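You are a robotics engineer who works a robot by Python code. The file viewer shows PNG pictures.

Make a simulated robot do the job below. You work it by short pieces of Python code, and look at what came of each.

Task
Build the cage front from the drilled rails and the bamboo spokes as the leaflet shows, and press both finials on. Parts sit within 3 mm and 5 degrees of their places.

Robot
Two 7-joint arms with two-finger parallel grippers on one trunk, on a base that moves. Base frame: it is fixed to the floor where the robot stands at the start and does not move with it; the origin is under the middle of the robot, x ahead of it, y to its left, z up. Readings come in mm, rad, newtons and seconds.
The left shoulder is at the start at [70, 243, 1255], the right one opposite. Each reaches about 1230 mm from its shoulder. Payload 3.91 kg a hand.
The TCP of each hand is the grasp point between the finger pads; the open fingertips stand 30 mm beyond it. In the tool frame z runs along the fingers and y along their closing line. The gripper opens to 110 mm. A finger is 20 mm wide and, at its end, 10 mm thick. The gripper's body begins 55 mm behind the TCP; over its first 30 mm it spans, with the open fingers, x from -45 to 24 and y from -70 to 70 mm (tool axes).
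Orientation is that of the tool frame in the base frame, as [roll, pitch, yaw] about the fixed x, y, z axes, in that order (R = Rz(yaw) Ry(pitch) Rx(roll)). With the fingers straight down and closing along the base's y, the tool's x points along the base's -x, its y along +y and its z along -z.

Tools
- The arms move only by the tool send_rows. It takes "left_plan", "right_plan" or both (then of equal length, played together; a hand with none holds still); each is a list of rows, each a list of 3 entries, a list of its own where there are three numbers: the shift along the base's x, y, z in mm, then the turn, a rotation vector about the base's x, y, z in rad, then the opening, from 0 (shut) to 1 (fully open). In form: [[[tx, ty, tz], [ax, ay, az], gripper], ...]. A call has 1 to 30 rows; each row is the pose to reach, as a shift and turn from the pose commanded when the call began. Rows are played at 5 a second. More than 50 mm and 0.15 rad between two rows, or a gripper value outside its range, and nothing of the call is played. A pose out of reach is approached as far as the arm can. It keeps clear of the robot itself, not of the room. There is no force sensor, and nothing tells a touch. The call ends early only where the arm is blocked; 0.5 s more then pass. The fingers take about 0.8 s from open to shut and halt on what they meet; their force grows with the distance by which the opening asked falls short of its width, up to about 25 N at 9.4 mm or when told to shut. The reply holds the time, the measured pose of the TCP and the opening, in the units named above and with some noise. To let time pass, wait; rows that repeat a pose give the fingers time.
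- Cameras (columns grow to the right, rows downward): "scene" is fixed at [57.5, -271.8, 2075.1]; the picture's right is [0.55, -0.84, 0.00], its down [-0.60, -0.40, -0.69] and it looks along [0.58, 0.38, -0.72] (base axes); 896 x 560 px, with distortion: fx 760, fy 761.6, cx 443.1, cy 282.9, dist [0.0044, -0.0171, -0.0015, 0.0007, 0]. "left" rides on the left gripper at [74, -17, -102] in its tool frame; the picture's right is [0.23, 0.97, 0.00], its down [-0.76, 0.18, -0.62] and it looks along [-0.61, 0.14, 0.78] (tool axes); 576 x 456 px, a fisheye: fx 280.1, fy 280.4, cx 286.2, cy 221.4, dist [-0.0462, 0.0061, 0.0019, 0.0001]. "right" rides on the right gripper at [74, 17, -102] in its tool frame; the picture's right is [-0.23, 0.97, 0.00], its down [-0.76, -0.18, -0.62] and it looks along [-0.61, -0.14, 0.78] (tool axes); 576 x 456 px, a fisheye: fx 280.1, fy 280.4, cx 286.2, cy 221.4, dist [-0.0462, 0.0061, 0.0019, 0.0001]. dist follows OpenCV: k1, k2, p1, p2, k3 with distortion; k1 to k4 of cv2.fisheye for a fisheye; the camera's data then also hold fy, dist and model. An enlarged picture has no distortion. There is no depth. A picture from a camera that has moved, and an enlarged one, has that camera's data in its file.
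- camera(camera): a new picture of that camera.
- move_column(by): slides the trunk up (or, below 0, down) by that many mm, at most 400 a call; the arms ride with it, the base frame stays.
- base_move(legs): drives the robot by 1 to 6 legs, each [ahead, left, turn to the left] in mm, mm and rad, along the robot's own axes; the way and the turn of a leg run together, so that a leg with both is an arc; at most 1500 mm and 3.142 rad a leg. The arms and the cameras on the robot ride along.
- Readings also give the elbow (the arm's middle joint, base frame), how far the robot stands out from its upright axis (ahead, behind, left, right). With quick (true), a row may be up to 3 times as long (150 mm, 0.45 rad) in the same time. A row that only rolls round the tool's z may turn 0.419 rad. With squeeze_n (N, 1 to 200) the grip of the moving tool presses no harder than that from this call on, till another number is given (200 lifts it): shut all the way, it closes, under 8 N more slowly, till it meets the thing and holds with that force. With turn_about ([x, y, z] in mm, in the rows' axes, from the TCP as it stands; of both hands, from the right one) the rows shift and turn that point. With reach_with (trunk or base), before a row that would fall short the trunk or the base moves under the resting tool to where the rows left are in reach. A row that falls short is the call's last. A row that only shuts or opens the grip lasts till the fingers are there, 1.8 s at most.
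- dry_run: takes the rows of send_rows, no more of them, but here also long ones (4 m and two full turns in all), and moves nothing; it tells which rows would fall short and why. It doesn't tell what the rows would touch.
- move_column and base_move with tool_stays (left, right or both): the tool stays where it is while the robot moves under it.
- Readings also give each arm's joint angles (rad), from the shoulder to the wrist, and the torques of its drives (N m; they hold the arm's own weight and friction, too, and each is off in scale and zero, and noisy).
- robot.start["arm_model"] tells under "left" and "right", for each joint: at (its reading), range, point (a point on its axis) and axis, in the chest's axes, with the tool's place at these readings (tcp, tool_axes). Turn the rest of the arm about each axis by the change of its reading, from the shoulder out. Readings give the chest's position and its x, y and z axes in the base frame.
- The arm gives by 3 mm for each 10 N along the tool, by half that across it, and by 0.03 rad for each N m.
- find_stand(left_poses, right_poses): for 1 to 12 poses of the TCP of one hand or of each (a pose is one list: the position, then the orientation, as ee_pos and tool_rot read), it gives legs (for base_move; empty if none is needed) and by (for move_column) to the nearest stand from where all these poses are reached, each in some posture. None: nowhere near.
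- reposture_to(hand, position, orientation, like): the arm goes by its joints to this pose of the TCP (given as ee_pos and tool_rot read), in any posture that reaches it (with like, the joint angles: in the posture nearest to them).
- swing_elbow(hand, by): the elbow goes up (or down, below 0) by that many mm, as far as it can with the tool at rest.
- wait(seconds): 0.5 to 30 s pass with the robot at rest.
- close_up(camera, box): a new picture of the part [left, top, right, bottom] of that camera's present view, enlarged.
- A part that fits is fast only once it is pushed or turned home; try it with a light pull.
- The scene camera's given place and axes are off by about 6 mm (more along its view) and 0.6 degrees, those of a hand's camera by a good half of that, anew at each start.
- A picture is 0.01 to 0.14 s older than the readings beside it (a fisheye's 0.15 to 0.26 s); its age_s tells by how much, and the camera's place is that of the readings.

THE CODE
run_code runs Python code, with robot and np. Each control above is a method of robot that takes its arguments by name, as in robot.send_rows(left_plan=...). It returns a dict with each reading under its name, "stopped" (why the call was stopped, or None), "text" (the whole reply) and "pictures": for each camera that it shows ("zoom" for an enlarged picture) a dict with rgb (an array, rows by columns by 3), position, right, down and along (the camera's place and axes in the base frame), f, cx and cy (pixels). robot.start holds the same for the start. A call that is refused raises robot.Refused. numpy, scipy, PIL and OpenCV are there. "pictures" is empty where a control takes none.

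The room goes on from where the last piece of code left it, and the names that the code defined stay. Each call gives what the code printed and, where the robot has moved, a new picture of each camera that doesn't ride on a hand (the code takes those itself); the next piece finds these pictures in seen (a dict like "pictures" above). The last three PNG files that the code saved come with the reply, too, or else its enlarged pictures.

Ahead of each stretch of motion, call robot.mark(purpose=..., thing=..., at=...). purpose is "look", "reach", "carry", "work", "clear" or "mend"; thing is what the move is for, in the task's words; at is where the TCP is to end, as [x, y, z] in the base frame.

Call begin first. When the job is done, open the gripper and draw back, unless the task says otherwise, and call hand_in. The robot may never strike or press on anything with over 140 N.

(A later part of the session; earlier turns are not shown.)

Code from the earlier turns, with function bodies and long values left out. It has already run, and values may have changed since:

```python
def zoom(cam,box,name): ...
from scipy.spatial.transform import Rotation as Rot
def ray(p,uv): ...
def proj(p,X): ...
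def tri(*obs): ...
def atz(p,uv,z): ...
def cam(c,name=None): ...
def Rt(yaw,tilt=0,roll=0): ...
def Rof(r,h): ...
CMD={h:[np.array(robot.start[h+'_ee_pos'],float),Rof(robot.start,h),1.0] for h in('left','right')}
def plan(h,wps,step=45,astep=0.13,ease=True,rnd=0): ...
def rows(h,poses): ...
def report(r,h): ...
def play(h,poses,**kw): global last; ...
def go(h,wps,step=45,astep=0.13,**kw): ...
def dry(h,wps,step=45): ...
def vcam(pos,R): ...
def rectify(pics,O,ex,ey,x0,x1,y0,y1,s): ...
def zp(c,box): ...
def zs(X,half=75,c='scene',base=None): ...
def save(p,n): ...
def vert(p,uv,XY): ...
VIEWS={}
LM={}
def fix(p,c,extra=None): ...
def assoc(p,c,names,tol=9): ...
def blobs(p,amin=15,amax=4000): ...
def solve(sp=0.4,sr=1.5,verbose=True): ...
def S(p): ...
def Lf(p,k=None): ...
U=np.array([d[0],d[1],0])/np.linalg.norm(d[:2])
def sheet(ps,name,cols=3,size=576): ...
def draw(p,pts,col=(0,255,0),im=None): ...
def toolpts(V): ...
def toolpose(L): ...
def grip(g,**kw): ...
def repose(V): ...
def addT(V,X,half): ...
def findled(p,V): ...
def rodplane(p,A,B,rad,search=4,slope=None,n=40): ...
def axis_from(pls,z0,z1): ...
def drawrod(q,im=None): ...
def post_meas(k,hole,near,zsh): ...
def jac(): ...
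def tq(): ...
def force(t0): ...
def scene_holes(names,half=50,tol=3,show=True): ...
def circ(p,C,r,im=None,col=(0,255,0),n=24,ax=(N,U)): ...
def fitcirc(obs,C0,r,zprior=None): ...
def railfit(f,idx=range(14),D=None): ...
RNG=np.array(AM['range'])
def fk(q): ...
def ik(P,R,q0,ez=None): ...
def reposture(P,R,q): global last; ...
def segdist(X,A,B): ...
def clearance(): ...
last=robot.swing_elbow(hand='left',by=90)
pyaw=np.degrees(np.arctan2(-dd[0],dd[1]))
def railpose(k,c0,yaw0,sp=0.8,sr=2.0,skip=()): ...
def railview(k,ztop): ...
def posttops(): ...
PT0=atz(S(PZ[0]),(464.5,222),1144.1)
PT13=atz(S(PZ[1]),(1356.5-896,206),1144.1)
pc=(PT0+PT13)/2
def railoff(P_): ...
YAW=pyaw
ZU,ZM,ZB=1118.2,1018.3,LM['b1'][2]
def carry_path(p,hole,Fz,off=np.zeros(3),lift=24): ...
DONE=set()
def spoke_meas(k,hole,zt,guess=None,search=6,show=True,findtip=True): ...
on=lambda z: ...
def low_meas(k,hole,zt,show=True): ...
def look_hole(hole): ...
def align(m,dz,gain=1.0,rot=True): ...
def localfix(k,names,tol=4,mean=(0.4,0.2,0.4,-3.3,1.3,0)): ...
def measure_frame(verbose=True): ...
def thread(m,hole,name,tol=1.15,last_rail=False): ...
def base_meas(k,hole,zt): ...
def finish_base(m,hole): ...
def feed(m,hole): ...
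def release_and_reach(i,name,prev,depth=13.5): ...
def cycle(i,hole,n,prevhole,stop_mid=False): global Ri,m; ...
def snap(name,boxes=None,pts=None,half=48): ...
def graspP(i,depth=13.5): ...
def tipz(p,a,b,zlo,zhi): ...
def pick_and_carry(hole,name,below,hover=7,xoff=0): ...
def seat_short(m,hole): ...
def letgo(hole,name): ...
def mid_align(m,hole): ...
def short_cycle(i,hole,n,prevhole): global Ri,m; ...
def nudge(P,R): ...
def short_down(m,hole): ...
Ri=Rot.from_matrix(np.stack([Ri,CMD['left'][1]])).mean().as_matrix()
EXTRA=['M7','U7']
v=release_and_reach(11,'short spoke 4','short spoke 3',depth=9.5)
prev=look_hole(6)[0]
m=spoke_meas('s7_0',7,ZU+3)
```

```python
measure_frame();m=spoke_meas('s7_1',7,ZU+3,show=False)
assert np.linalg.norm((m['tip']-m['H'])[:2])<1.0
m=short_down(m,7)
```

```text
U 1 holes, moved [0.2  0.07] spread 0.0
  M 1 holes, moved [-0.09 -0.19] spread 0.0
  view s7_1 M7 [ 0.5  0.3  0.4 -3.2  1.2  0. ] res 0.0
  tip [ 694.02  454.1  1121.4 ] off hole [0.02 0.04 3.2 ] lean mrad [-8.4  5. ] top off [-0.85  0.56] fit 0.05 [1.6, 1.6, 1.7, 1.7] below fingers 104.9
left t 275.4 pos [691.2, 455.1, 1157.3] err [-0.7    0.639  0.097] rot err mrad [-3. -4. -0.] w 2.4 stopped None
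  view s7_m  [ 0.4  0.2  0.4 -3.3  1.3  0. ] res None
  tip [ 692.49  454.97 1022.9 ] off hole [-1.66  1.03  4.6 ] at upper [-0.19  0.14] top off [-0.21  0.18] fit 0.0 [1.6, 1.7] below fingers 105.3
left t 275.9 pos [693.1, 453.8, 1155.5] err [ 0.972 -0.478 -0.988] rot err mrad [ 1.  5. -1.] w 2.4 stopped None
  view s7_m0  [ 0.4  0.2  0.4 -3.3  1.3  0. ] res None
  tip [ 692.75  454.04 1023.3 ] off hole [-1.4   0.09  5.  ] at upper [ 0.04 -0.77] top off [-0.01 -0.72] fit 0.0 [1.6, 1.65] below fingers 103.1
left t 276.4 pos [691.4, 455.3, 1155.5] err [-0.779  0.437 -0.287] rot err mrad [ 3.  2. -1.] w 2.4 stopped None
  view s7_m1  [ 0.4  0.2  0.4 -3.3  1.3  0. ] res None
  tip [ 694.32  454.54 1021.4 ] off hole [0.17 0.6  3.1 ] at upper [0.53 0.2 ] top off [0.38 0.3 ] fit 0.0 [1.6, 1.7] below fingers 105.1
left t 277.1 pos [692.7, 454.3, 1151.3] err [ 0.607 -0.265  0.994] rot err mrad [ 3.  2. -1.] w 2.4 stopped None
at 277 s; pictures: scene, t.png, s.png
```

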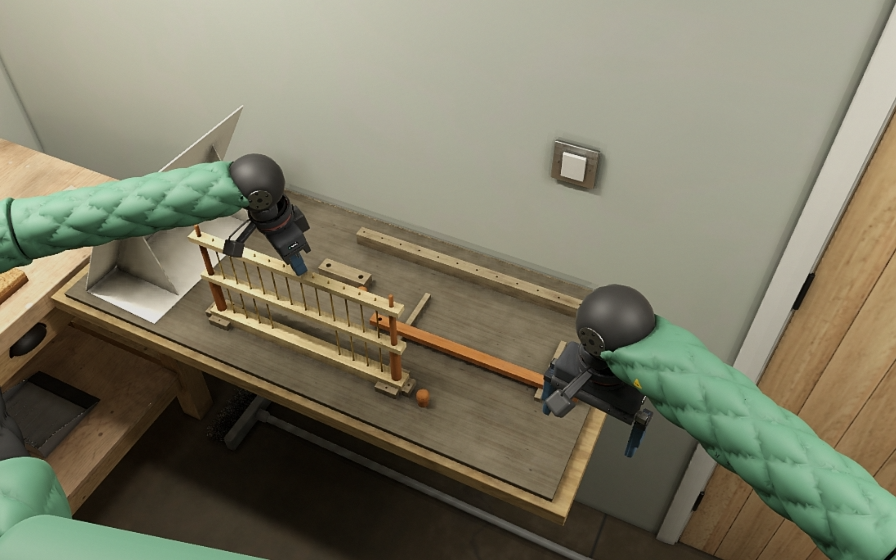

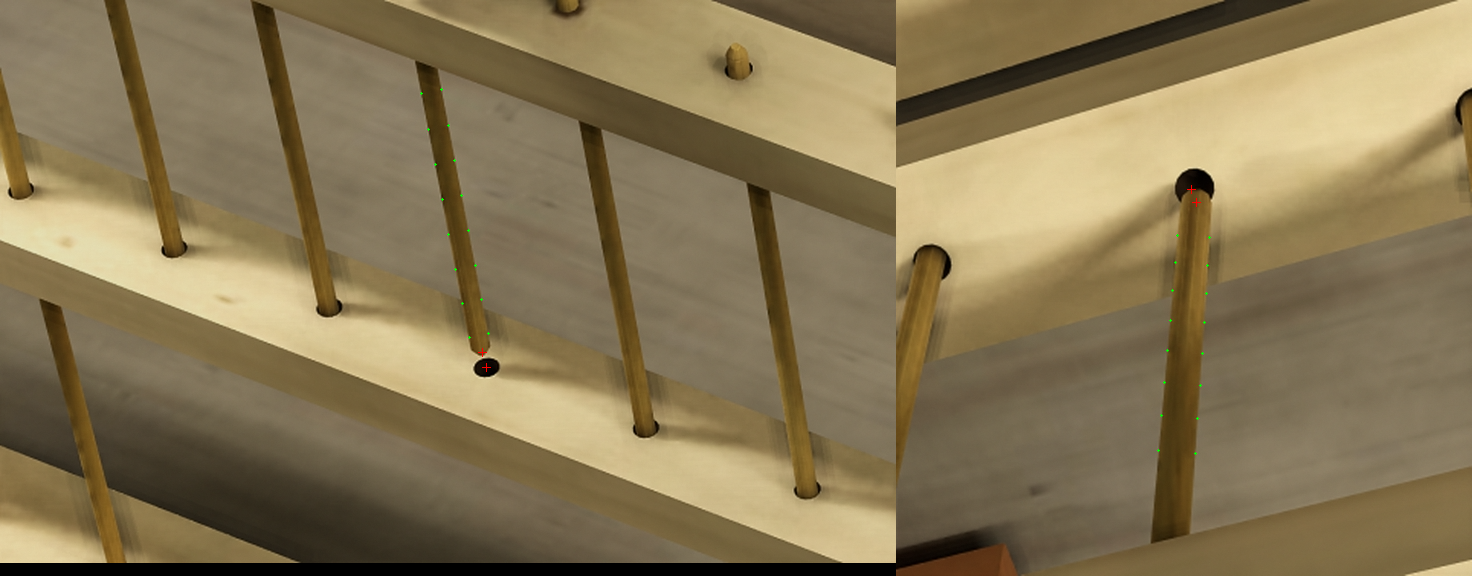

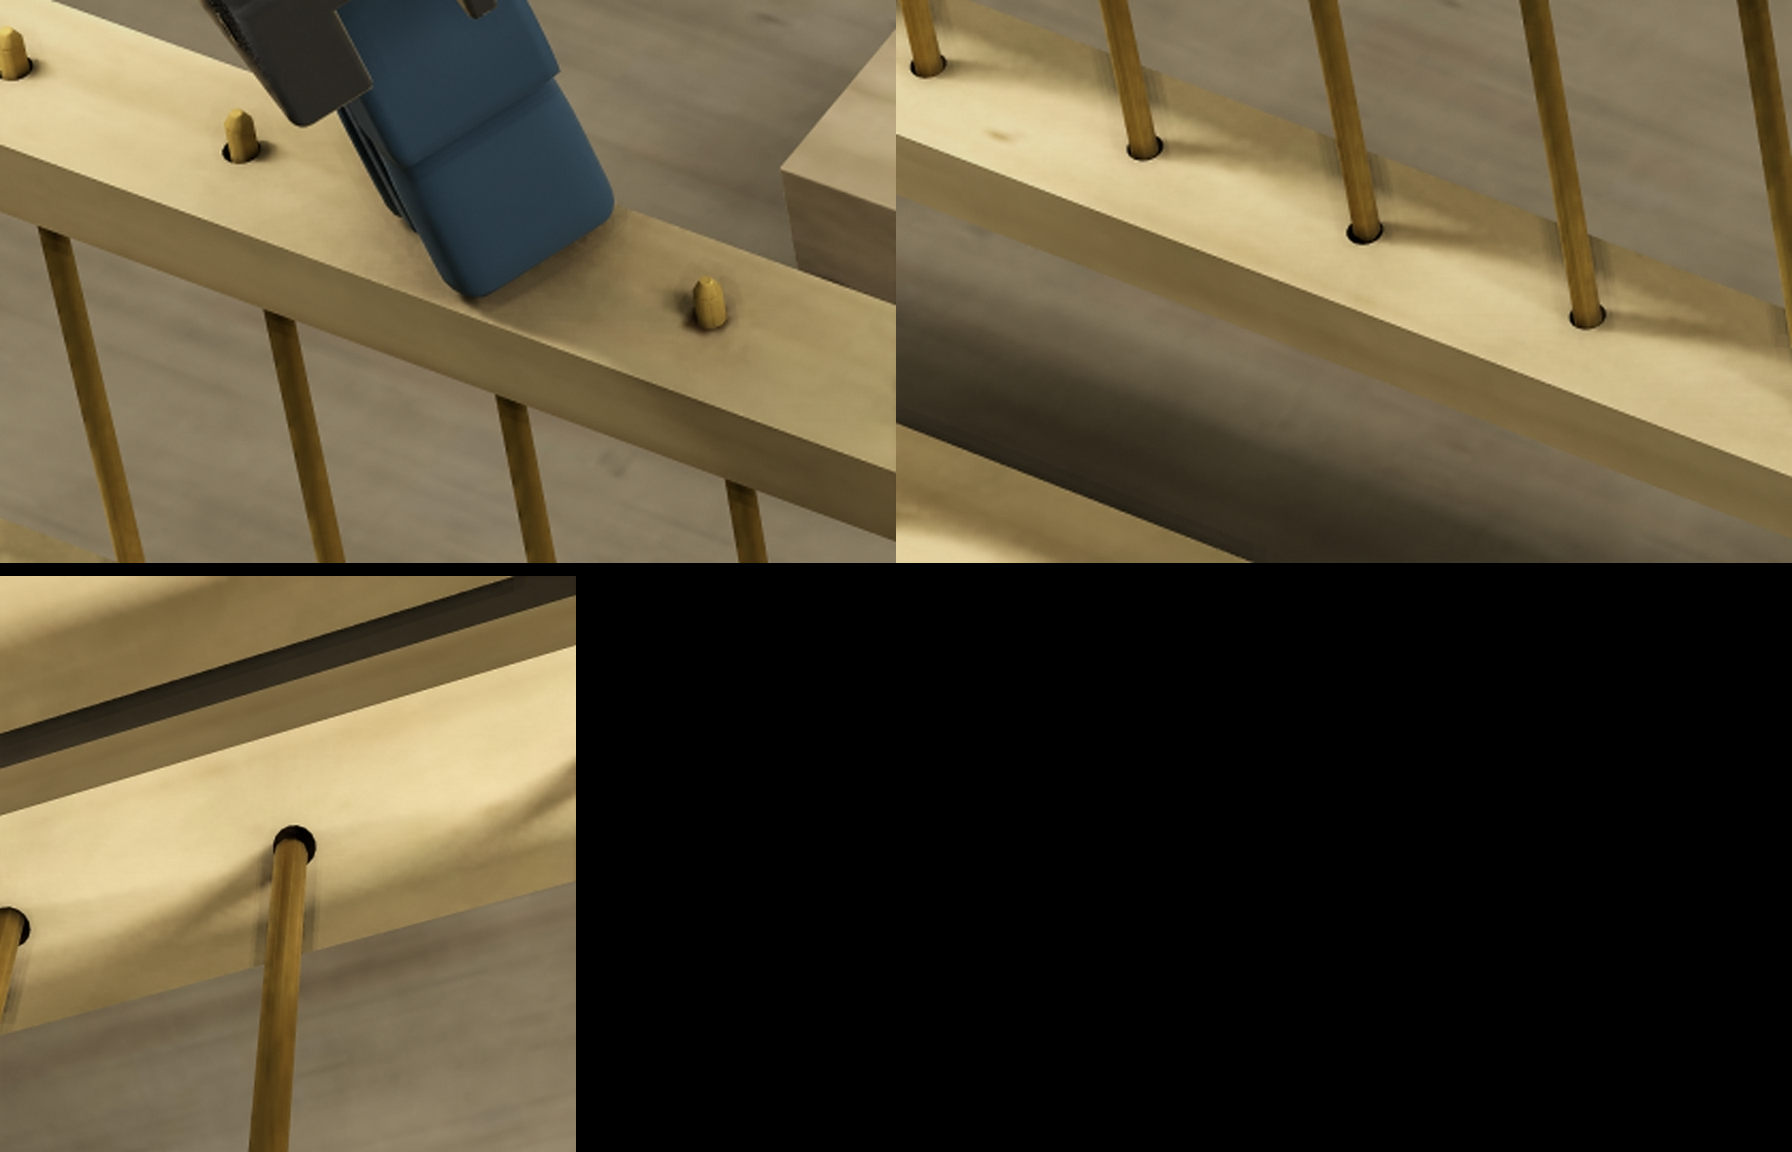

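```python
letgo(7,'short spoke 4');DONE.add(7)
for k,j in(('a',1),('r0',7)):
    q=Lf(VIEWS[k]['T'][j],k)
    for b in blobs(VIEWS[k]['T'][j]):
        X=atz(q,b[:2],918.6)
        if np.linalg.norm(X-[870,-18,918.6])<10: print(k,X)
z=zs((843,182,918.6),75);print('cap now',[atz(S(z),b[:2],918.6) for b in blobs(z)],LM['c0'])
qn=np.array(last['left_joint angles']);print(qn,last['left_elbow'])
def clear_at(P,R,ez):
    q,e=ik(np.array(P,float),R,qn,ez);pt=fk(q)[2];d=min(segdist(PT0+(PT13-PT0)*s,pt[3],pt[5]) for s in np.linspace(0,1,21))
    return q.round(2),round(e,1),pt[3].round(),round(d)
for tilt in(0,10,18):
    for ez in(1330,1400,1470): print('cap',tilt,ez,clear_at((843,182,938),Rt(YAW+90,tilt),ez))
for tilt in(0,):
    for ez in(1330,1400,1470): print('finial1',tilt,ez,clear_at((860,460,940),Rt(YAW,tilt),ez),'\n   finial2',clear_at((715,205,940),Rt(YAW,tilt),ez))
```

```text
left t 278.2 pos [693.0, 454.0, 1151.2] err [ 0.907 -0.565  0.894] rot err mrad [ 3.  4. -0.] w 10.7 stopped None
cap now [array([715.7, 240. , 918.6])] [816.571 381.187 918.601]
[ 2.051  1.292 -1.953  2.     1.656 -1.398  0.298] [239.7, 752.7, 1327.9]
cap 0 1330 (array([ 1.77,  0.59, -2.12,  1.58,  1.75, -1.14,  2.61]), np.float64(0.0), array([ 531.,  517., 1330.]), 55)
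cap 0 1400 (array([ 1.92,  0.49, -2.38,  1.58,  1.94, -0.97,  2.55]), np.float64(0.0), array([ 539.,  472., 1400.]), 72)
cap 0 1470 (array([ 2.02,  0.38, -2.57,  1.58,  2.14, -0.83,  2.46]), np.float64(0.0), array([ 543.,  423., 1449.]), 86)
cap 10 1330 (array([ 1.76,  0.54, -2.12,  1.55,  1.67, -1.29,  2.66]), np.float64(0.0), array([ 545.,  492., 1330.]), 57)
cap 10 1400 (array([ 1.91,  0.43, -2.37,  1.55,  1.86, -1.11,  2.62]), np.float64(0.0), array([ 551.,  445., 1400.]), 81)
cap 10 1470 (array([ 2.01,  0.32, -2.57,  1.55,  2.04, -0.97,  2.56]), np.float64(0.0), array([ 553.,  393., 1449.]), 100)
cap 18 1330 (array([ 1.76,  0.49, -2.13,  1.53,  1.63, -1.4 ,  2.7 ]), np.float64(0.0), array([ 556.,  469., 1330.]), 61)
cap 18 1400 (array([ 1.91,  0.38, -2.38,  1.53,  1.82, -1.22,  2.67]), np.float64(0.0), array([ 561.,  420., 1400.]), 90)
cap 18 1470 (array([ 2.  ,  0.27, -2.57,  1.53,  1.98, -1.08,  2.61]), np.float64(0.0), array([ 561.,  369., 1445.]), 111)
finial1 0 1330 (array([ 1.83,  0.87, -2.23,  1.45,  1.82, -1.14,  0.6 ]), np.float64(0.0), array([ 436.,  635., 1330.]), 62) 
   finial2 (array([ 1.8 ,  0.77, -2.11,  1.92,  1.6 , -1.16,  1.23]), np.float64(0.0), array([ 474.,  596., 1330.]), 38)
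finial1 0 1400 (array([ 2.  ,  0.74, -2.57,  1.45,  2.05, -0.97,  0.53]), np.float64(0.0), array([ 459.,  591., 1399.]), 85) 
   finial2 (array([ 1.96,  0.67, -2.35,  1.92,  1.71, -0.99,  1.22]), np.float64(0.0), array([ 486.,  559., 1400.]), 41)
finial1 0 1470 (array([ 2.  ,  0.74, -2.57,  1.45,  2.05, -0.97,  0.53]), np.float64(0.1), array([ 459.,  591., 1400.]), 85) 
   finial2 (array([ 2.1 ,  0.53, -2.56,  1.92,  1.87, -0.8 ,  1.16]), np.float64(0.0), array([ 496.,  500., 1470.]), 47)
at 278 s; pictures: scene, s.png
```

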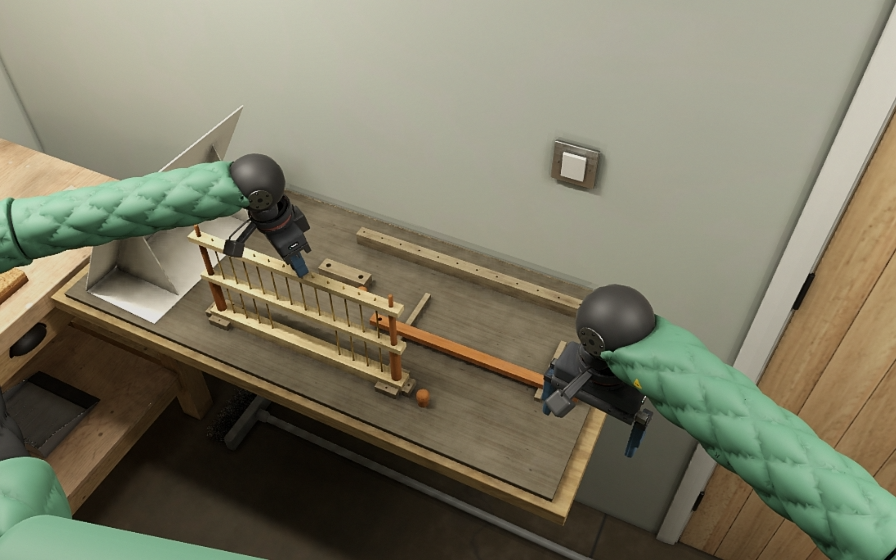

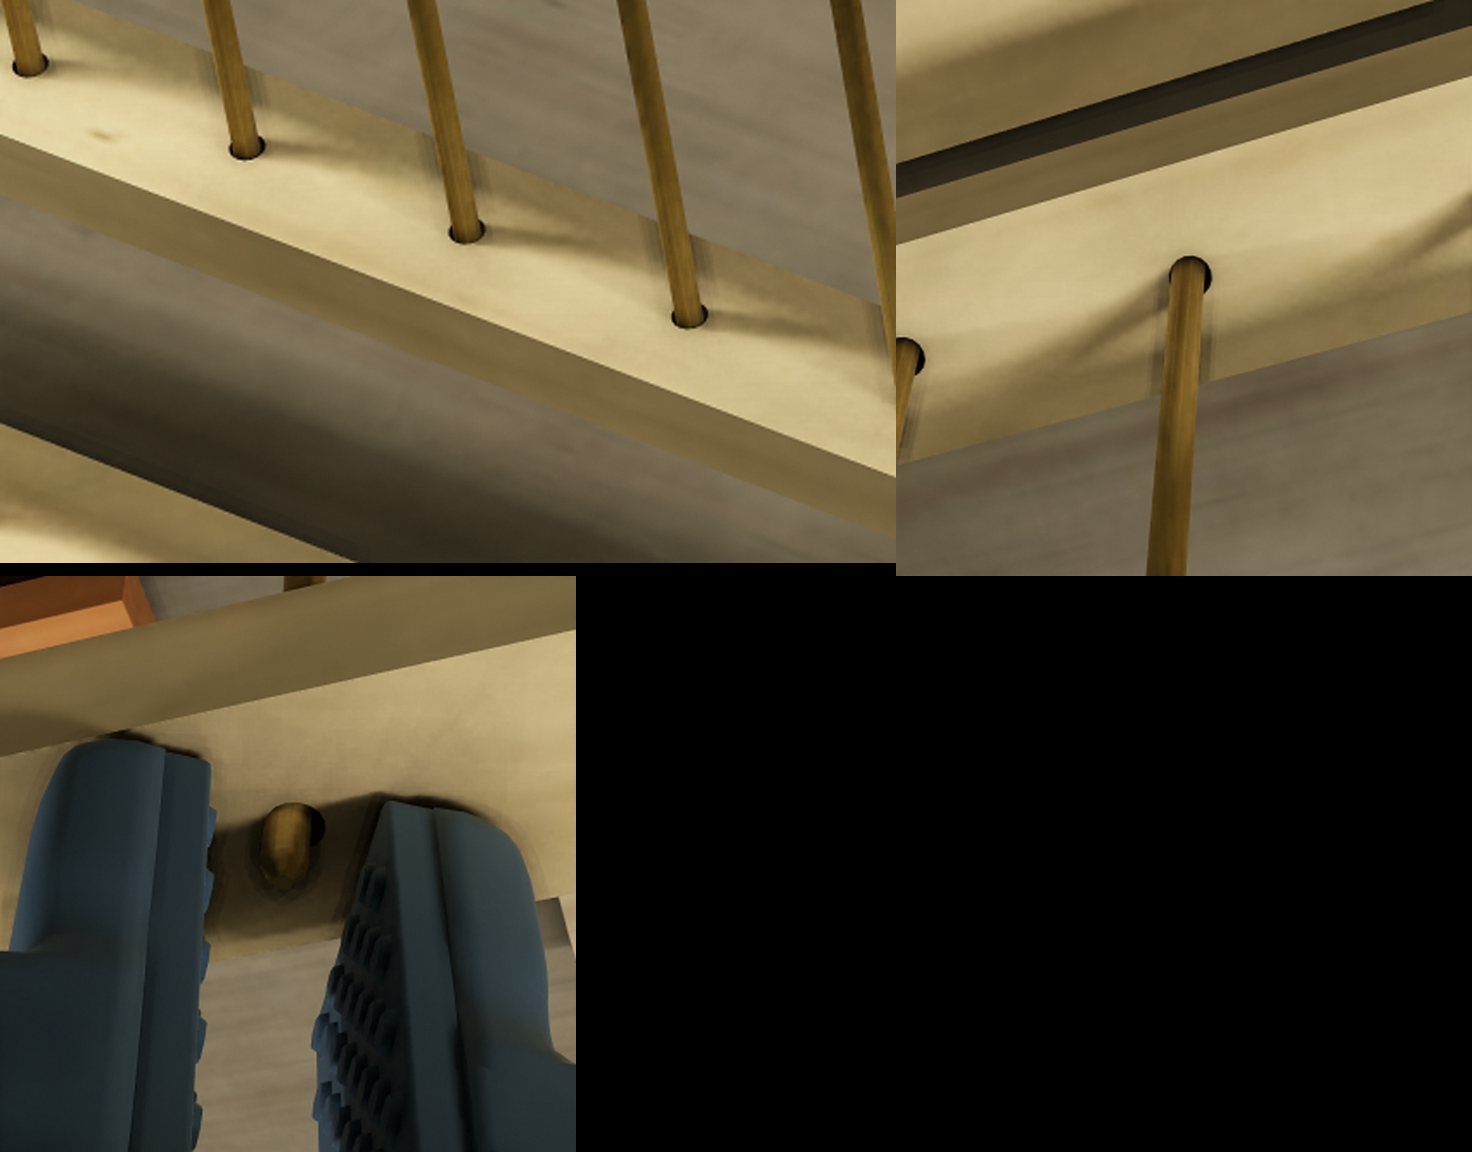

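```python
p=cam('scene')
save(p,'scene_now.png') if False else None
from PIL import Image
Image.fromarray(p['rgb']).save('scene_now.png')
```

```text
at 278 s; pictures: scene_now.png
```

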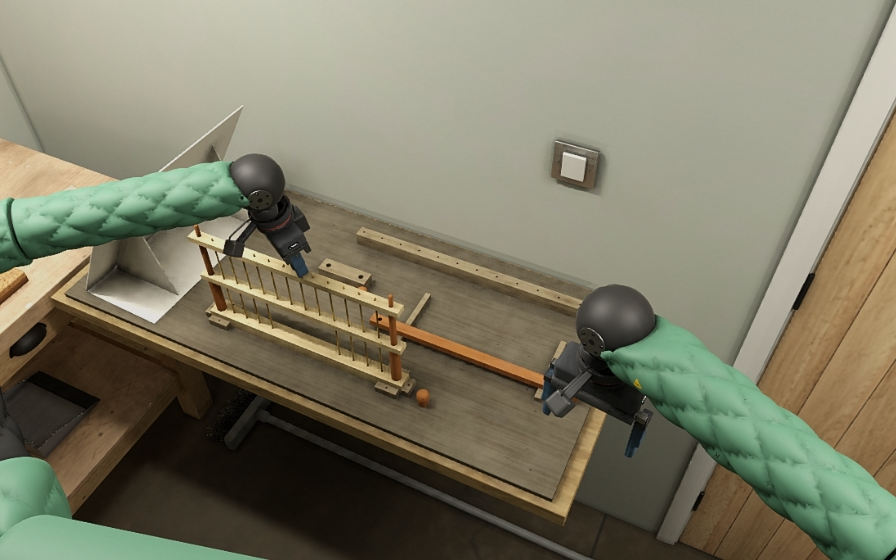

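```python
pl=cam('left');pr=cam('right')
sheet([pl,pr],'hands',2)
print(EXTRA, {k:np.round(v,1) for k,v in LM.items() if k[0] not in 'UMB'})
print(last['text'])
```

```text
['M7', 'U7'] {'b0': array([663.9, 668.6, 918.8]), 'b1': array([668.1, 638. , 918.8]), 'b2': array([672.2, 607.3, 918.8]), 'b3': array([676.4, 576.6, 918.8]), 'b4': array([680.5, 545.9, 918.8]), 'b9': array([701.3, 392.5, 918.8]), 'b10': array([705.5, 361.8, 918.8]), 'b11': array([709.6, 331.2, 918.8]), 'b12': array([713.8, 300.5, 918.8]), 'b13': array([717.9, 269.8, 918.8]), 'm0': array([870.2, 388.9, 916.8]), 'u0': array([905.7, 393.7, 916.8]), 'm1': array([874.4, 358.2, 916.8]), 'u1': array([909.8, 363. , 916.8]), 'm2': array([878.4, 327.5, 916.8]), 'u2': array([913.9, 332.4, 916.8]), 'm3': array([882.5, 296.8, 916.8]), 'u3': array([918. , 301.7, 916.8]), 'm4': array([886.7, 266.1, 916.8]), 'u4': array([922.1, 271. , 916.8]), 'm5': array([890.8, 235.4, 916.8]), 'u5': array([926.2, 240.3, 916.8]), 'm6': array([894.9, 204.7, 916.8]), 'u6': array([930.3, 209.6, 916.8]), 'm7': array([899. , 174. , 916.8]), 'u7': array([934.4, 178.9, 916.8]), 'm8': array([903.1, 143.3, 916.8]), 'm9': array([907.2, 112.6, 916.8]), 'u9': array([942.6, 117.5, 916.8]), 'm10': array([911.3,  81.9, 916.8]), 'u10': array([946.7,  86.8, 916.8]), 'm11': array([915.4,  51.2, 916.8]), 'u11': array([950.8,  56.1, 916.8]), 'm12': array([926.7,  24.9, 922. ]), 'u12': array([962.1,  29.9, 922. ]), 'm13': array([930.8,  -5.6, 922. ]), 'u13': array([958.8,  -5.2, 916.8]), 'c0': array([816.6, 381.2, 918.6]), 'c13': array([878.4, -12.4, 922. ]), 'b5': array([684.7, 515.2, 918.8]), 'b6': array([688.8, 484.6, 918.8]), 'b7': array([693. , 453.9, 918.8]), 'b8': array([697.2, 423.2, 918.8])}
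time_s: 278.2
left_ee_pos: [693.0, 454.0, 1151.2]
left_tool_rot: [3.141, 0.195, 2.751]
left_width: 10.7
left_joint angles: [2.051, 1.292, -1.953, 2.0, 1.656, -1.398, 0.298]
left_joint torques: [29.74, -21.59, 15.12, -4.81, 0.48, 0.83, 0.14]
left_elbow: [239.7, 752.7, 1327.9]
right_ee_pos: [628.8, -130.7, 1227.8]
right_tool_rot: [-3.14, -0.001, -3.141]
right_width: 110.0
right_joint angles: [1.808, 0.796, -1.499, 2.101, -1.311, 1.691, -1.815]
right_joint torques: [40.35, -1.86, 16.76, -4.45, 0.17, -0.05, 0.2]
right_elbow: [462.9, -604.4, 1355.4]
left joints allow a turn about the tool's z of: [3.142, -2.618]
trunk travel left (down, up): [-700.0, 240.0]
robot x, y, heading: [1.4, -0.6, -0.001]
stands out: [729.0, 270.0, 844.0, 682.0]
chest position: [9.9, 1.6, 1255.6]
chest axes: [[1.0, 0.0, -0.0083], [0.0, 1.0, -0.0018], [0.0083, 0.0018, 1.0]]
at 278 s; pictures: hands.png
```

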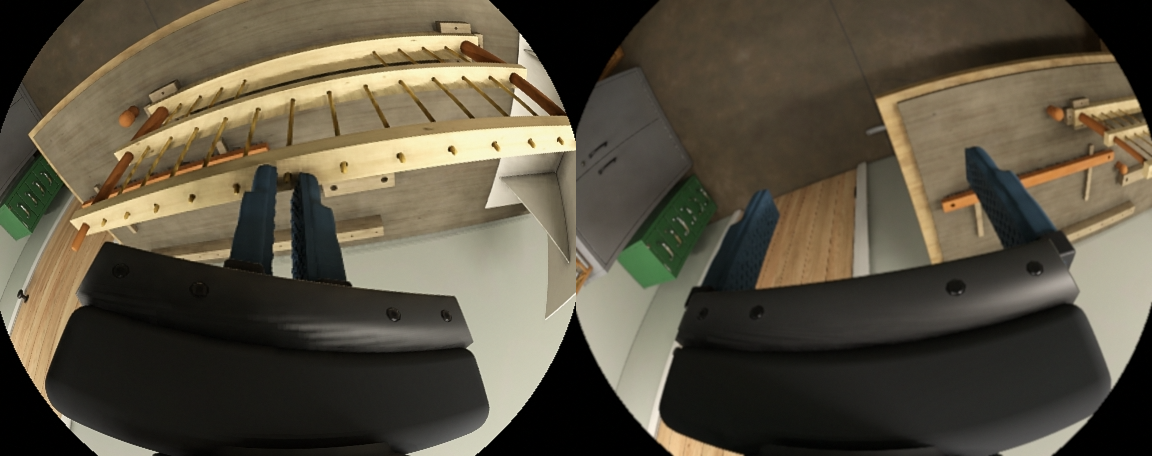

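```python
F1=np.array([860,460,920.]);F2=np.array([715,205,920.]);C13=np.array([869.9,-17.9,918.6])
RZ=[zs(X,24,'right',pr) for X in (C13,LM['c0'],F1,F2,np.array([718,270,1130.]),np.array([718,270,925.]))]
sheet(RZ,'rz',3)
SZ=[zs(X,25) for X in (F1,F2,LM['c0'],np.array([862,40,918.]))]
sheet(SZ,'sz',2)
```

```text
at 278 s; pictures: rz.png, sz.png
```

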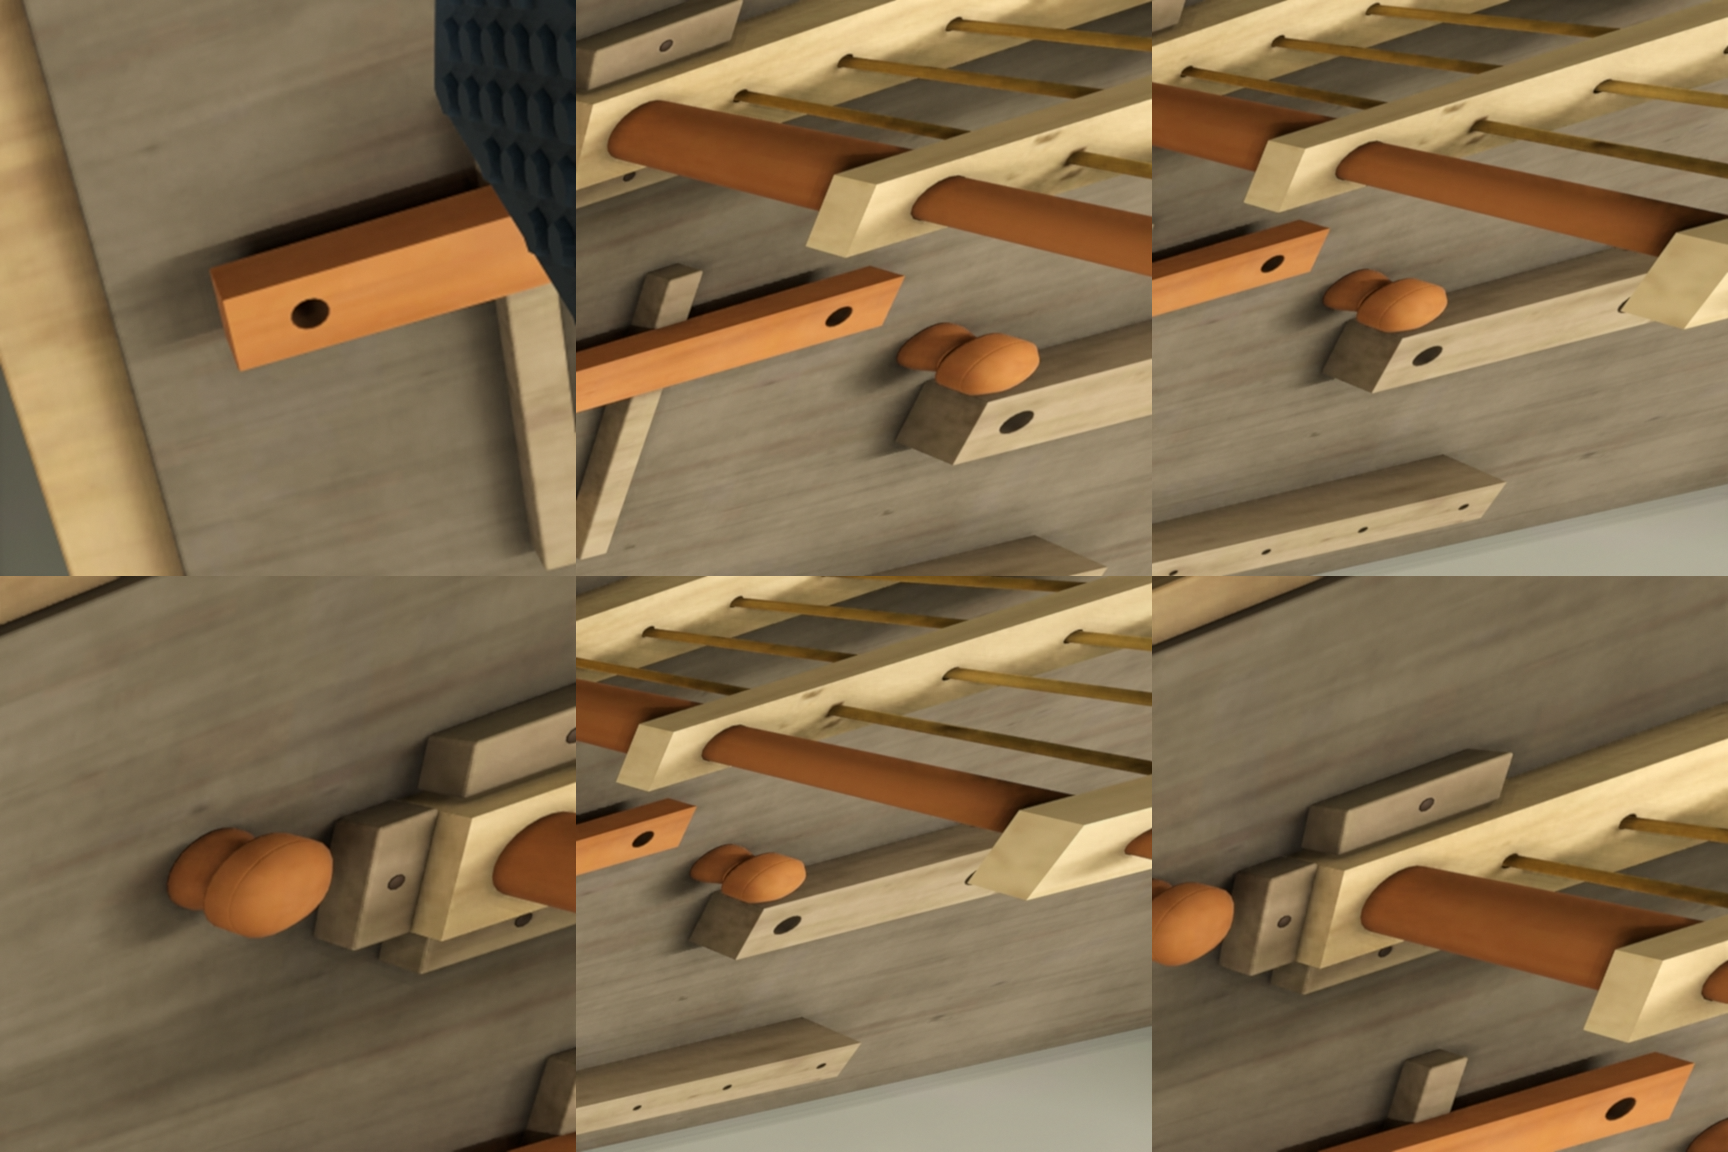

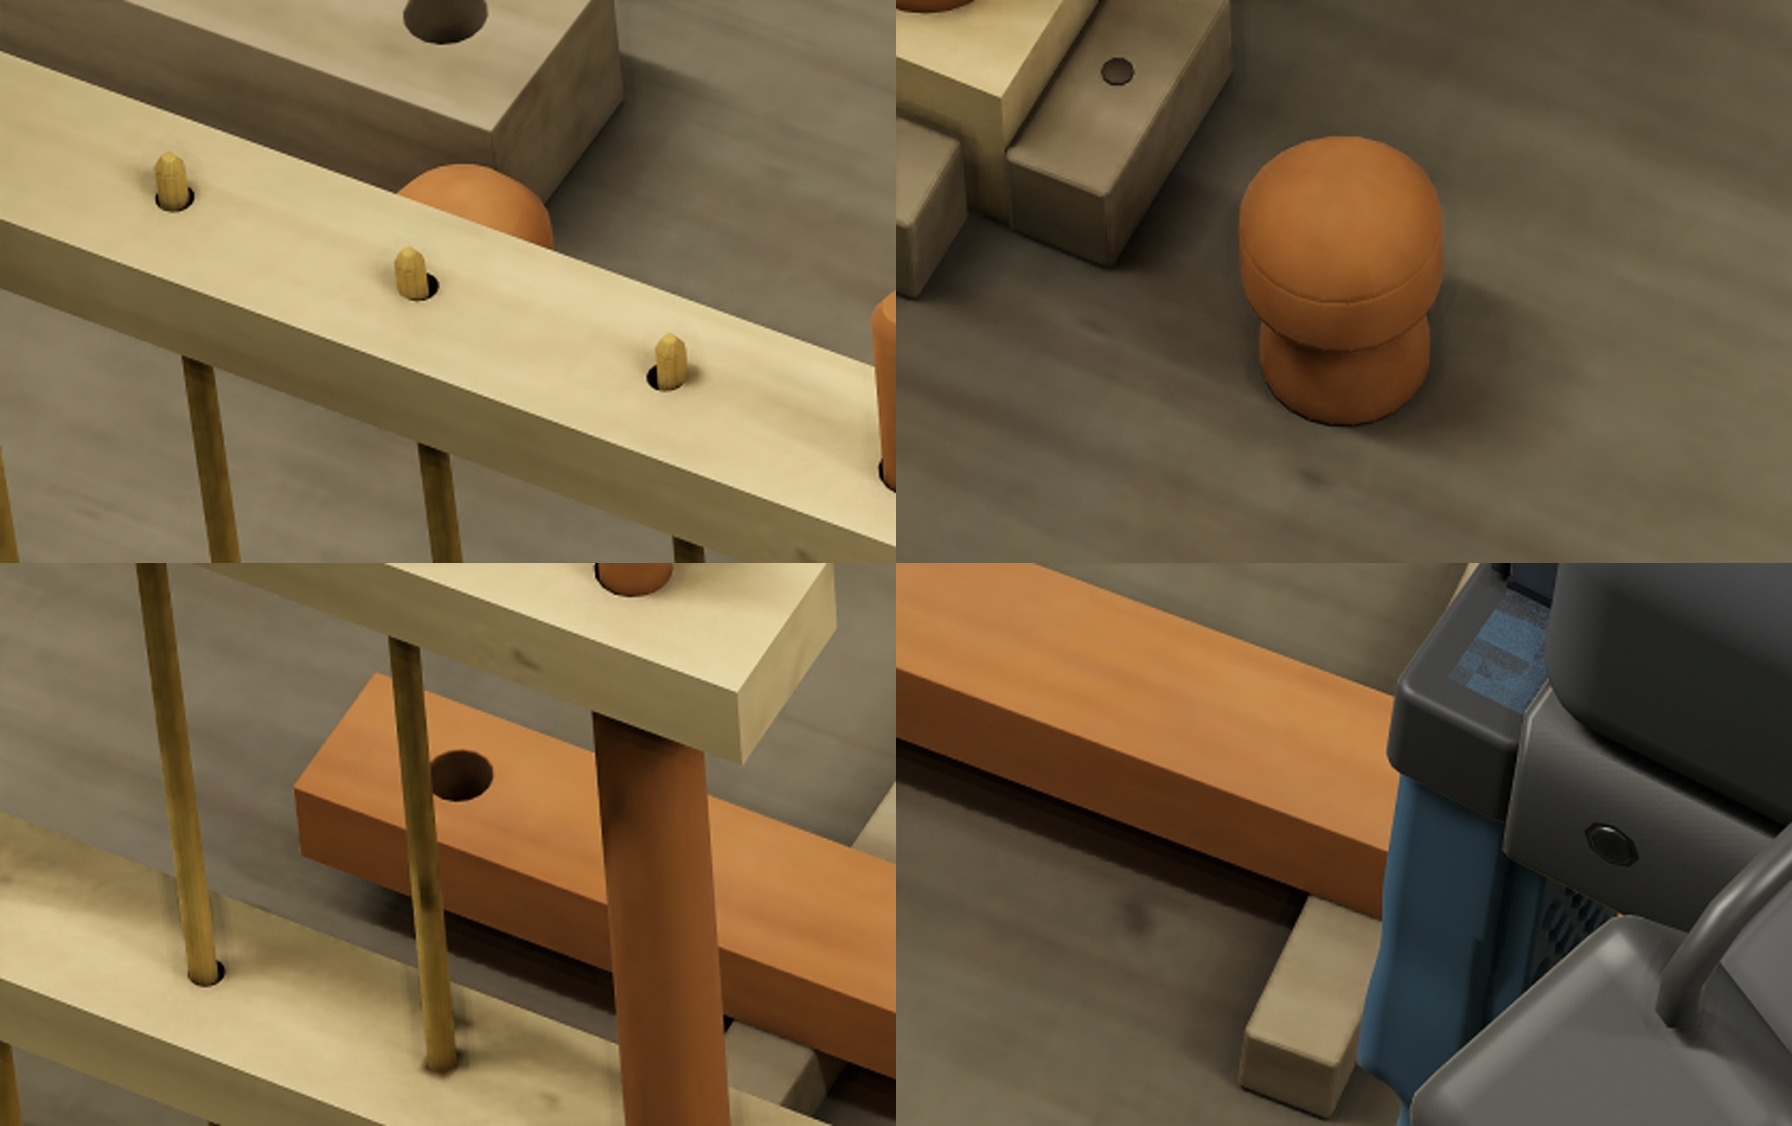

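```python
q3,q4=S(SZ[2]),S(SZ[3])
near=[atz(q3,(294,227),918.6),atz(q3,(896,449),918.6),atz(q4,(0,105),918.6),atz(q4,(492,287),918.6)]
far=[atz(q3,(377,111),918.6),atz(q3,(896,300),918.6),atz(q4,(136,0),918.6),atz(q4,(498,134),918.6)]
for nm,a in(('near',near),('far',far)):
    a=np.array(a);k=np.polyfit(a[:,1],a[:,0],1);print(nm,a.tolist(),'yaw',np.degrees(np.arctan(-k[0])).round(2),'x at 182',np.polyval(k,182).round(2),'x at 381',np.polyval(k,381.2).round(2))
print('c0 scene',atz(q3,(461,212),918.6),'c0 right',atz(RZ[1],(262,316),918.6),'c13 right',atz(RZ[0],(310,313),918.6))
print('F2 foot',atz(S(SZ[1]),(449,357),897),'PT', PT0,PT13,pc,pyaw)
qn=np.array(last['left_joint angles'])
CC=np.array([843,182,937.6])
for tl in (0,8,12,15):
    for ez in (1330,1400,1450): print(tl,ez,clear_at(CC,Rt(YAW+90,tl),ez))
PTS=posttops()
```

```text
near [[803.1, 397.2, 918.6], [815.1, 311.4, 918.6], [844.1, 91.9, 918.6], [852.8, 29.6, 918.6]] yaw 7.65 x at 182 832.21 x at 381 805.43
far [[824.8, 400.2, 918.6], [835.2, 325.5, 918.6], [866.9, 85.9, 918.6], [873.1, 39.6, 918.6]] yaw 7.6 x at 182 854.11 x at 381 827.52
c0 scene [816.8 380.8 918.6] c0 right [822.2 391.5 918.6] c13 right [877.5 -11.3 918.6]
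F2 foot [708.9 203.  897. ] PT [ 664.4  669.  1144.1] [ 718.1  269.8 1144.1] [ 691.25  469.4  1144.1 ] 7.6510720094649
0 1330 (array([ 1.77,  0.59, -2.12,  1.58,  1.75, -1.14,  2.61]), np.float64(0.0), array([ 531.,  517., 1330.]), 55)
0 1400 (array([ 1.92,  0.49, -2.38,  1.58,  1.94, -0.97,  2.55]), np.float64(0.0), array([ 539.,  472., 1400.]), 72)
0 1450 (array([ 2.02,  0.38, -2.57,  1.58,  2.14, -0.83,  2.46]), np.float64(0.0), array([ 543.,  423., 1448.]), 86)
8 1330 (array([ 1.77,  0.55, -2.12,  1.56,  1.69, -1.26,  2.65]), np.float64(0.0), array([ 542.,  497., 1330.]), 57)
8 1400 (array([ 1.92,  0.44, -2.37,  1.56,  1.88, -1.08,  2.61]), np.float64(0.0), array([ 549.,  451., 1400.]), 79)
8 1450 (array([ 2.01,  0.33, -2.57,  1.56,  2.06, -0.94,  2.54]), np.float64(0.0), array([ 551.,  399., 1449.]), 97)
12 1330 (array([ 1.76,  0.53, -2.12,  1.55,  1.66, -1.32,  2.67]), np.float64(0.0), array([ 548.,  486., 1330.]), 58)
12 1400 (array([ 1.91,  0.42, -2.38,  1.55,  1.85, -1.14,  2.64]), np.float64(0.0), array([ 554.,  439., 1400.]), 83)
12 1450 (array([ 2.01,  0.31, -2.57,  1.55,  2.02, -0.99,  2.57]), np.float64(0.0), array([ 556.,  387., 1448.]), 103)
15 1330 (array([ 1.76,  0.51, -2.12,  1.54,  1.64, -1.36,  2.68]), np.float64(0.0), array([ 552.,  478., 1330.]), 59)
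15 1400 (array([ 1.91,  0.4 , -2.38,  1.54,  1.83, -1.18,  2.65]), np.float64(0.0), array([ 558.,  429., 1400.]), 86)
15 1450 (array([ 2.  ,  0.29, -2.57,  1.54,  2.  , -1.03,  2.6 ]), np.float64(0.0), array([ 559.,  378., 1447.]), 107)
at 278 s; pictures: t.png
```

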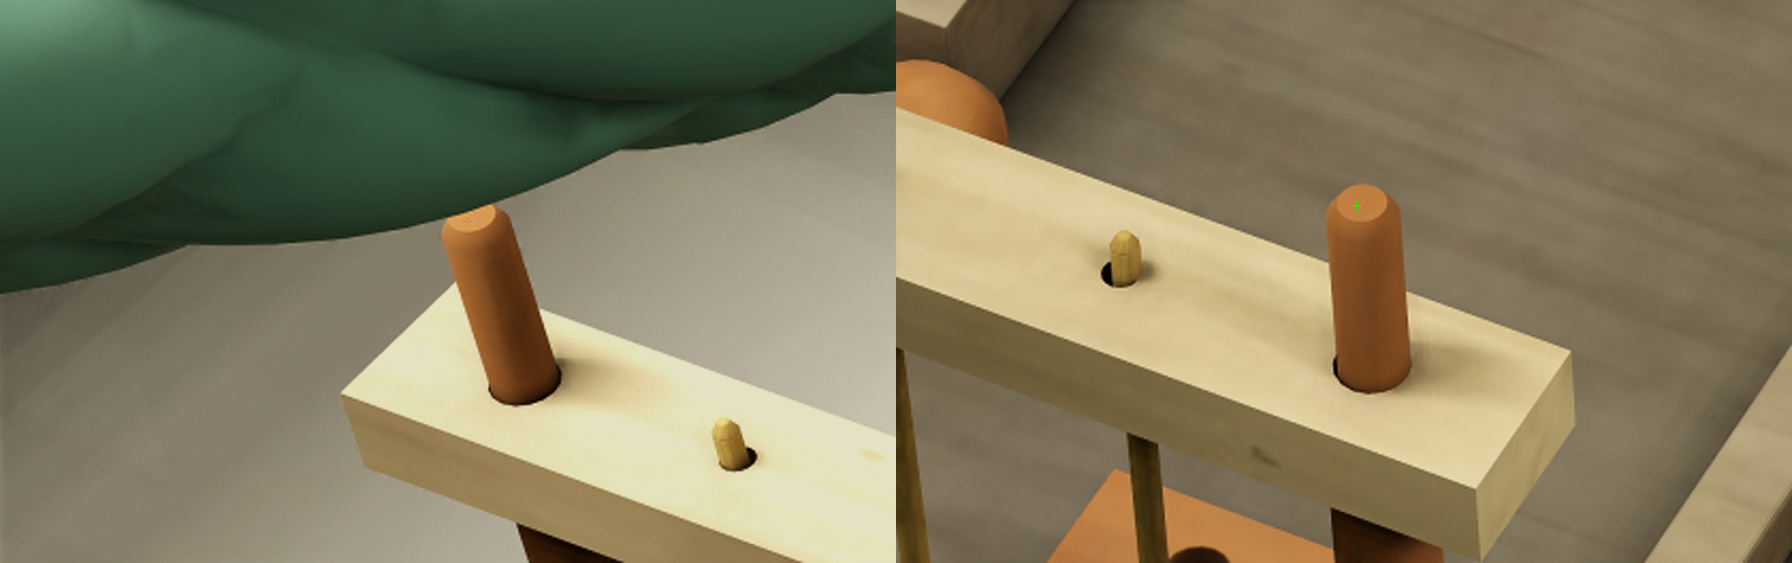

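```python
def clear_dz(P,R,ez,dz,ztop=0):
    D=np.array([0,0,dz]);q,e=ik(np.array(P,float)-D,R,qn,ez-dz);pt=[x+D for x in fk(q)[2]]
    d=min(segdist(PT0+(PT13-PT0)*s+[0,0,ztop],pt[3],pt[5]) for s in np.linspace(0,1,21))
    d2=min(segdist(PT0+(PT13-PT0)*s+[0,0,ztop],np.array(P)-55*R[:,2],pt[5]) for s in np.linspace(0,1,21))
    return q.round(2),round(e,1),pt[3].round(),round(d),round(d2)
print(RNG.round(2).T)
for dz in (100,150,200):
    for tl in (0,10):
        for de in (0,60): print('cap',dz,tl,de,clear_dz(CC,Rt(YAW+90,tl),1255+dz+de,dz))
for dz in (150,200):
    for de in (0,60):
        print('F1',dz,de,clear_dz([855,455,935],Rt(YAW),1255+dz+de,dz))
        for tl in (15,25): print('F2',dz,tl,de,clear_dz([709,203,935],Rt(YAW+90,tl),1255+dz+de,dz))
print('posts',atz(S(PTS[0]),(471,216),1144.1),atz(S(PTS[1]),(466,203),1144.1))
```

```text
[[-1.15 -0.4  -2.57  0.03 -2.86 -2.01 -3.  ]
 [ 2.97  2.57  2.57  2.51  2.86  2.01  3.  ]]
cap 100 0 0 (array([ 1.61,  0.58, -2.07,  1.51,  1.64, -1.09,  2.61]), np.float64(0.0), array([ 541.,  510., 1355.]), 62, 153)
cap 100 0 60 (array([ 1.74,  0.49, -2.3 ,  1.51,  1.8 , -0.94,  2.59]), np.float64(0.0), array([ 556.,  475., 1415.]), 78, 153)
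cap 100 10 0 (array([ 1.61,  0.52, -2.08,  1.49,  1.56, -1.24,  2.68]), np.float64(0.0), array([ 555.,  484., 1355.]), 66, 178)
cap 100 10 60 (array([ 1.74,  0.44, -2.31,  1.49,  1.73, -1.08,  2.66]), np.float64(0.0), array([ 568.,  447., 1415.]), 87, 178)
cap 150 0 0 (array([ 1.61,  0.52, -2.2 ,  1.46,  1.69, -0.97,  2.6 ]), np.float64(0.0), array([ 555.,  483., 1405.]), 75, 153)
cap 150 0 60 (array([ 1.74,  0.41, -2.45,  1.46,  1.9 , -0.81,  2.55]), np.float64(0.0), array([ 573.,  435., 1465.]), 92, 153)
cap 150 10 0 (array([ 1.61,  0.46, -2.21,  1.44,  1.62, -1.12,  2.67]), np.float64(0.0), array([ 568.,  456., 1405.]), 84, 178)
cap 150 10 60 (array([ 1.74,  0.35, -2.46,  1.44,  1.82, -0.95,  2.64]), np.float64(0.0), array([ 583.,  405., 1465.]), 106, 178)
cap 200 0 0 (array([ 1.62,  0.44, -2.35,  1.4 ,  1.78, -0.84,  2.57]), np.float64(0.0), array([ 572.,  446., 1455.]), 89, 153)
cap 200 0 60 (array([ 1.72,  0.32, -2.57,  1.4 ,  2.01, -0.69,  2.5 ]), np.float64(0.0), array([ 588.,  395., 1502.]), 104, 153)
cap 200 10 0 (array([ 1.62,  0.38, -2.36,  1.38,  1.71, -0.98,  2.66]), np.float64(0.0), array([ 583.,  417., 1455.]), 102, 178)
cap 200 10 60 (array([ 1.71,  0.27, -2.57,  1.38,  1.9 , -0.84,  2.62]), np.float64(0.0), array([ 595.,  367., 1498.]), 119, 178)
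F1 150 0 (array([ 1.63,  0.8 , -2.25,  1.34,  1.78, -0.96,  0.6 ]), np.float64(0.0), array([ 469.,  608., 1405.]), 83, 162)
F2 150 15 0 (array([ 1.62,  0.6 , -2.21,  1.78,  1.4 , -1.22,  2.94]), np.float64(0.0), array([ 534.,  522., 1405.]), 65, 118)
F2 150 25 0 (array([ 1.62,  0.53, -2.23,  1.75,  1.4 , -1.37,  2.97]), np.float64(0.0), array([ 552.,  489., 1405.]), 78, 148)
F1 150 60 (array([ 1.77,  0.68, -2.57,  1.34,  2.04, -0.8 ,  0.52]), np.float64(0.0), array([ 502.,  565., 1462.]), 100, 162)
F2 150 15 60 (array([ 1.75,  0.5 , -2.41,  1.78,  1.52, -1.06,  2.96]), np.float64(0.0), array([ 554.,  478., 1465.]), 75, 118)
F2 150 25 60 (array([ 1.74,  0.42, -2.43,  1.75,  1.52, -1.2 ,  2.99]), np.float64(0.0), array([ 571.,  441., 1465.]), 92, 148)
F1 200 0 (array([ 1.63,  0.71, -2.42,  1.28,  1.92, -0.82,  0.55]), np.float64(0.0), array([ 498.,  574., 1455.]), 99, 162)
F2 200 15 0 (array([ 1.62,  0.52, -2.33,  1.72,  1.43, -1.09,  2.96]), np.float64(0.0), array([ 553.,  488., 1455.]), 73, 118)
F2 200 25 0 (array([ 1.62,  0.44, -2.36,  1.69,  1.43, -1.23,  3.  ]), np.float64(0.0), array([ 570.,  451., 1455.]), 89, 148)
F1 200 60 (array([ 1.69,  0.65, -2.57,  1.28,  2.06, -0.75,  0.5 ]), np.float64(0.1), array([ 514.,  551., 1479.]), 105, 162)
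F2 200 15 60 (array([ 1.75,  0.39, -2.55,  1.72,  1.57, -0.91,  2.97]), np.float64(0.0), array([ 576.,  427., 1515.]), 85, 118)
F2 200 25 60 (array([ 1.73,  0.31, -2.57,  1.69,  1.58, -1.05,  3.  ]), np.float64(0.9), array([ 588.,  389., 1511.]), 105, 148)
posts [ 665.2  669.3 1144.1] [ 718.7  269.5 1144.1]
at 278 s; pictures: none, as the robot has not moved
```

```python
PT0=np.array([665.2,669.3,1144.1]);PT13=np.array([718.7,269.5,1144.1]);pc=(PT0+PT13)/2
CAPC=np.array([843.3,181.5,918.6]);Rc=Rt(7.63+90,10)
PG=CAPC+[0,0,-10]-30*Rc[:,2]+U*0.9
print(PG)
robot.mark(purpose='clear',thing='short spoke',at=(CMD['left'][0]+[0,0,160]).tolist())
last=robot.move_column(by=160);print(last['text'])
CMD['left'][0]=CMD['left'][0]+[0,0,160]
print(CMD['left'][0])
dry('left',[(PG+[-10,30,230],Rc,0.42),(PG+[0,0,110],Rc,0.42)])
```

```text
[843.871 177.229 938.144]
time_s: 280.9
left_ee_pos: [693.7, 454.8, 1310.0]
left_tool_rot: [-3.14, 0.195, 2.751]
left_width: 10.7
left_joint angles: [2.08, 1.29, -1.986, 2.002, 1.663, -1.391, 0.297]
left_joint torques: [29.56, -23.37, 15.28, -4.66, 0.42, 0.78, 0.16]
left_elbow: [237.0, 754.9, 1489.5]
right_ee_pos: [628.9, -130.9, 1386.8]
right_tool_rot: [-3.14, -0.002, -3.141]
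right_width: 110.0
right_joint angles: [1.808, 0.798, -1.497, 2.103, -1.309, 1.691, -1.813]
right_joint torques: [40.44, -2.02, 16.49, -4.53, 0.18, -0.05, 0.05]
right_elbow: [461.6, -603.3, 1513.0]
trunk travel left (down, up): [-860.0, 80.0]
robot x, y, heading: [1.4, -0.6, -0.001]
stands out: [730.0, 270.0, 845.0, 682.0]
chest position: [12.3, 1.8, 1412.6]
chest axes: [[1.0, 0.0, -0.0084], [0.0, 1.0, -0.0019], [0.0084, 0.0019, 1.0]]
[ 692.093  454.565 1310.306]
20 every row is in reach
at 281 s; pictures: scene
```

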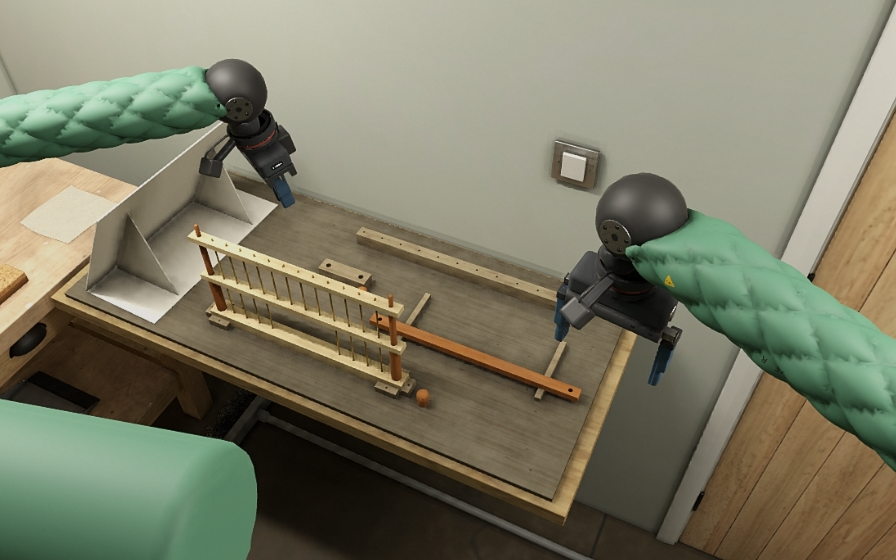

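```python
ims=[]
for a in (1,4,7,10):
    X=(LM['U%d'%a]+LM['U%d'%(a+2)])/2;z=zs(X,30);q=S(z)
    ims.append(draw(q,[LM['U%d'%i]+[0,0,6] for i in range(a,a+3)]))
sheet(ims,'stubs',2)
z13=zs(C13,20);print('c13',[atz(S(z13),b[:2],918.6) for b in blobs(z13,amin=200,amax=9000)])
V=snap('f1a',pts=[np.array([855,455,920.]),F2,LM['U7'],LM['U11'],PT13,PT0],half=24)
sheet([V['L']]+V['T'][:2],'f1a',3)
save(draw(S(z13),[C13]),'c13')
```

```text
c13 [array([869.9, -18. , 918.6])]
at 281 s; pictures: stubs.png, f1a.png, c13.png
```

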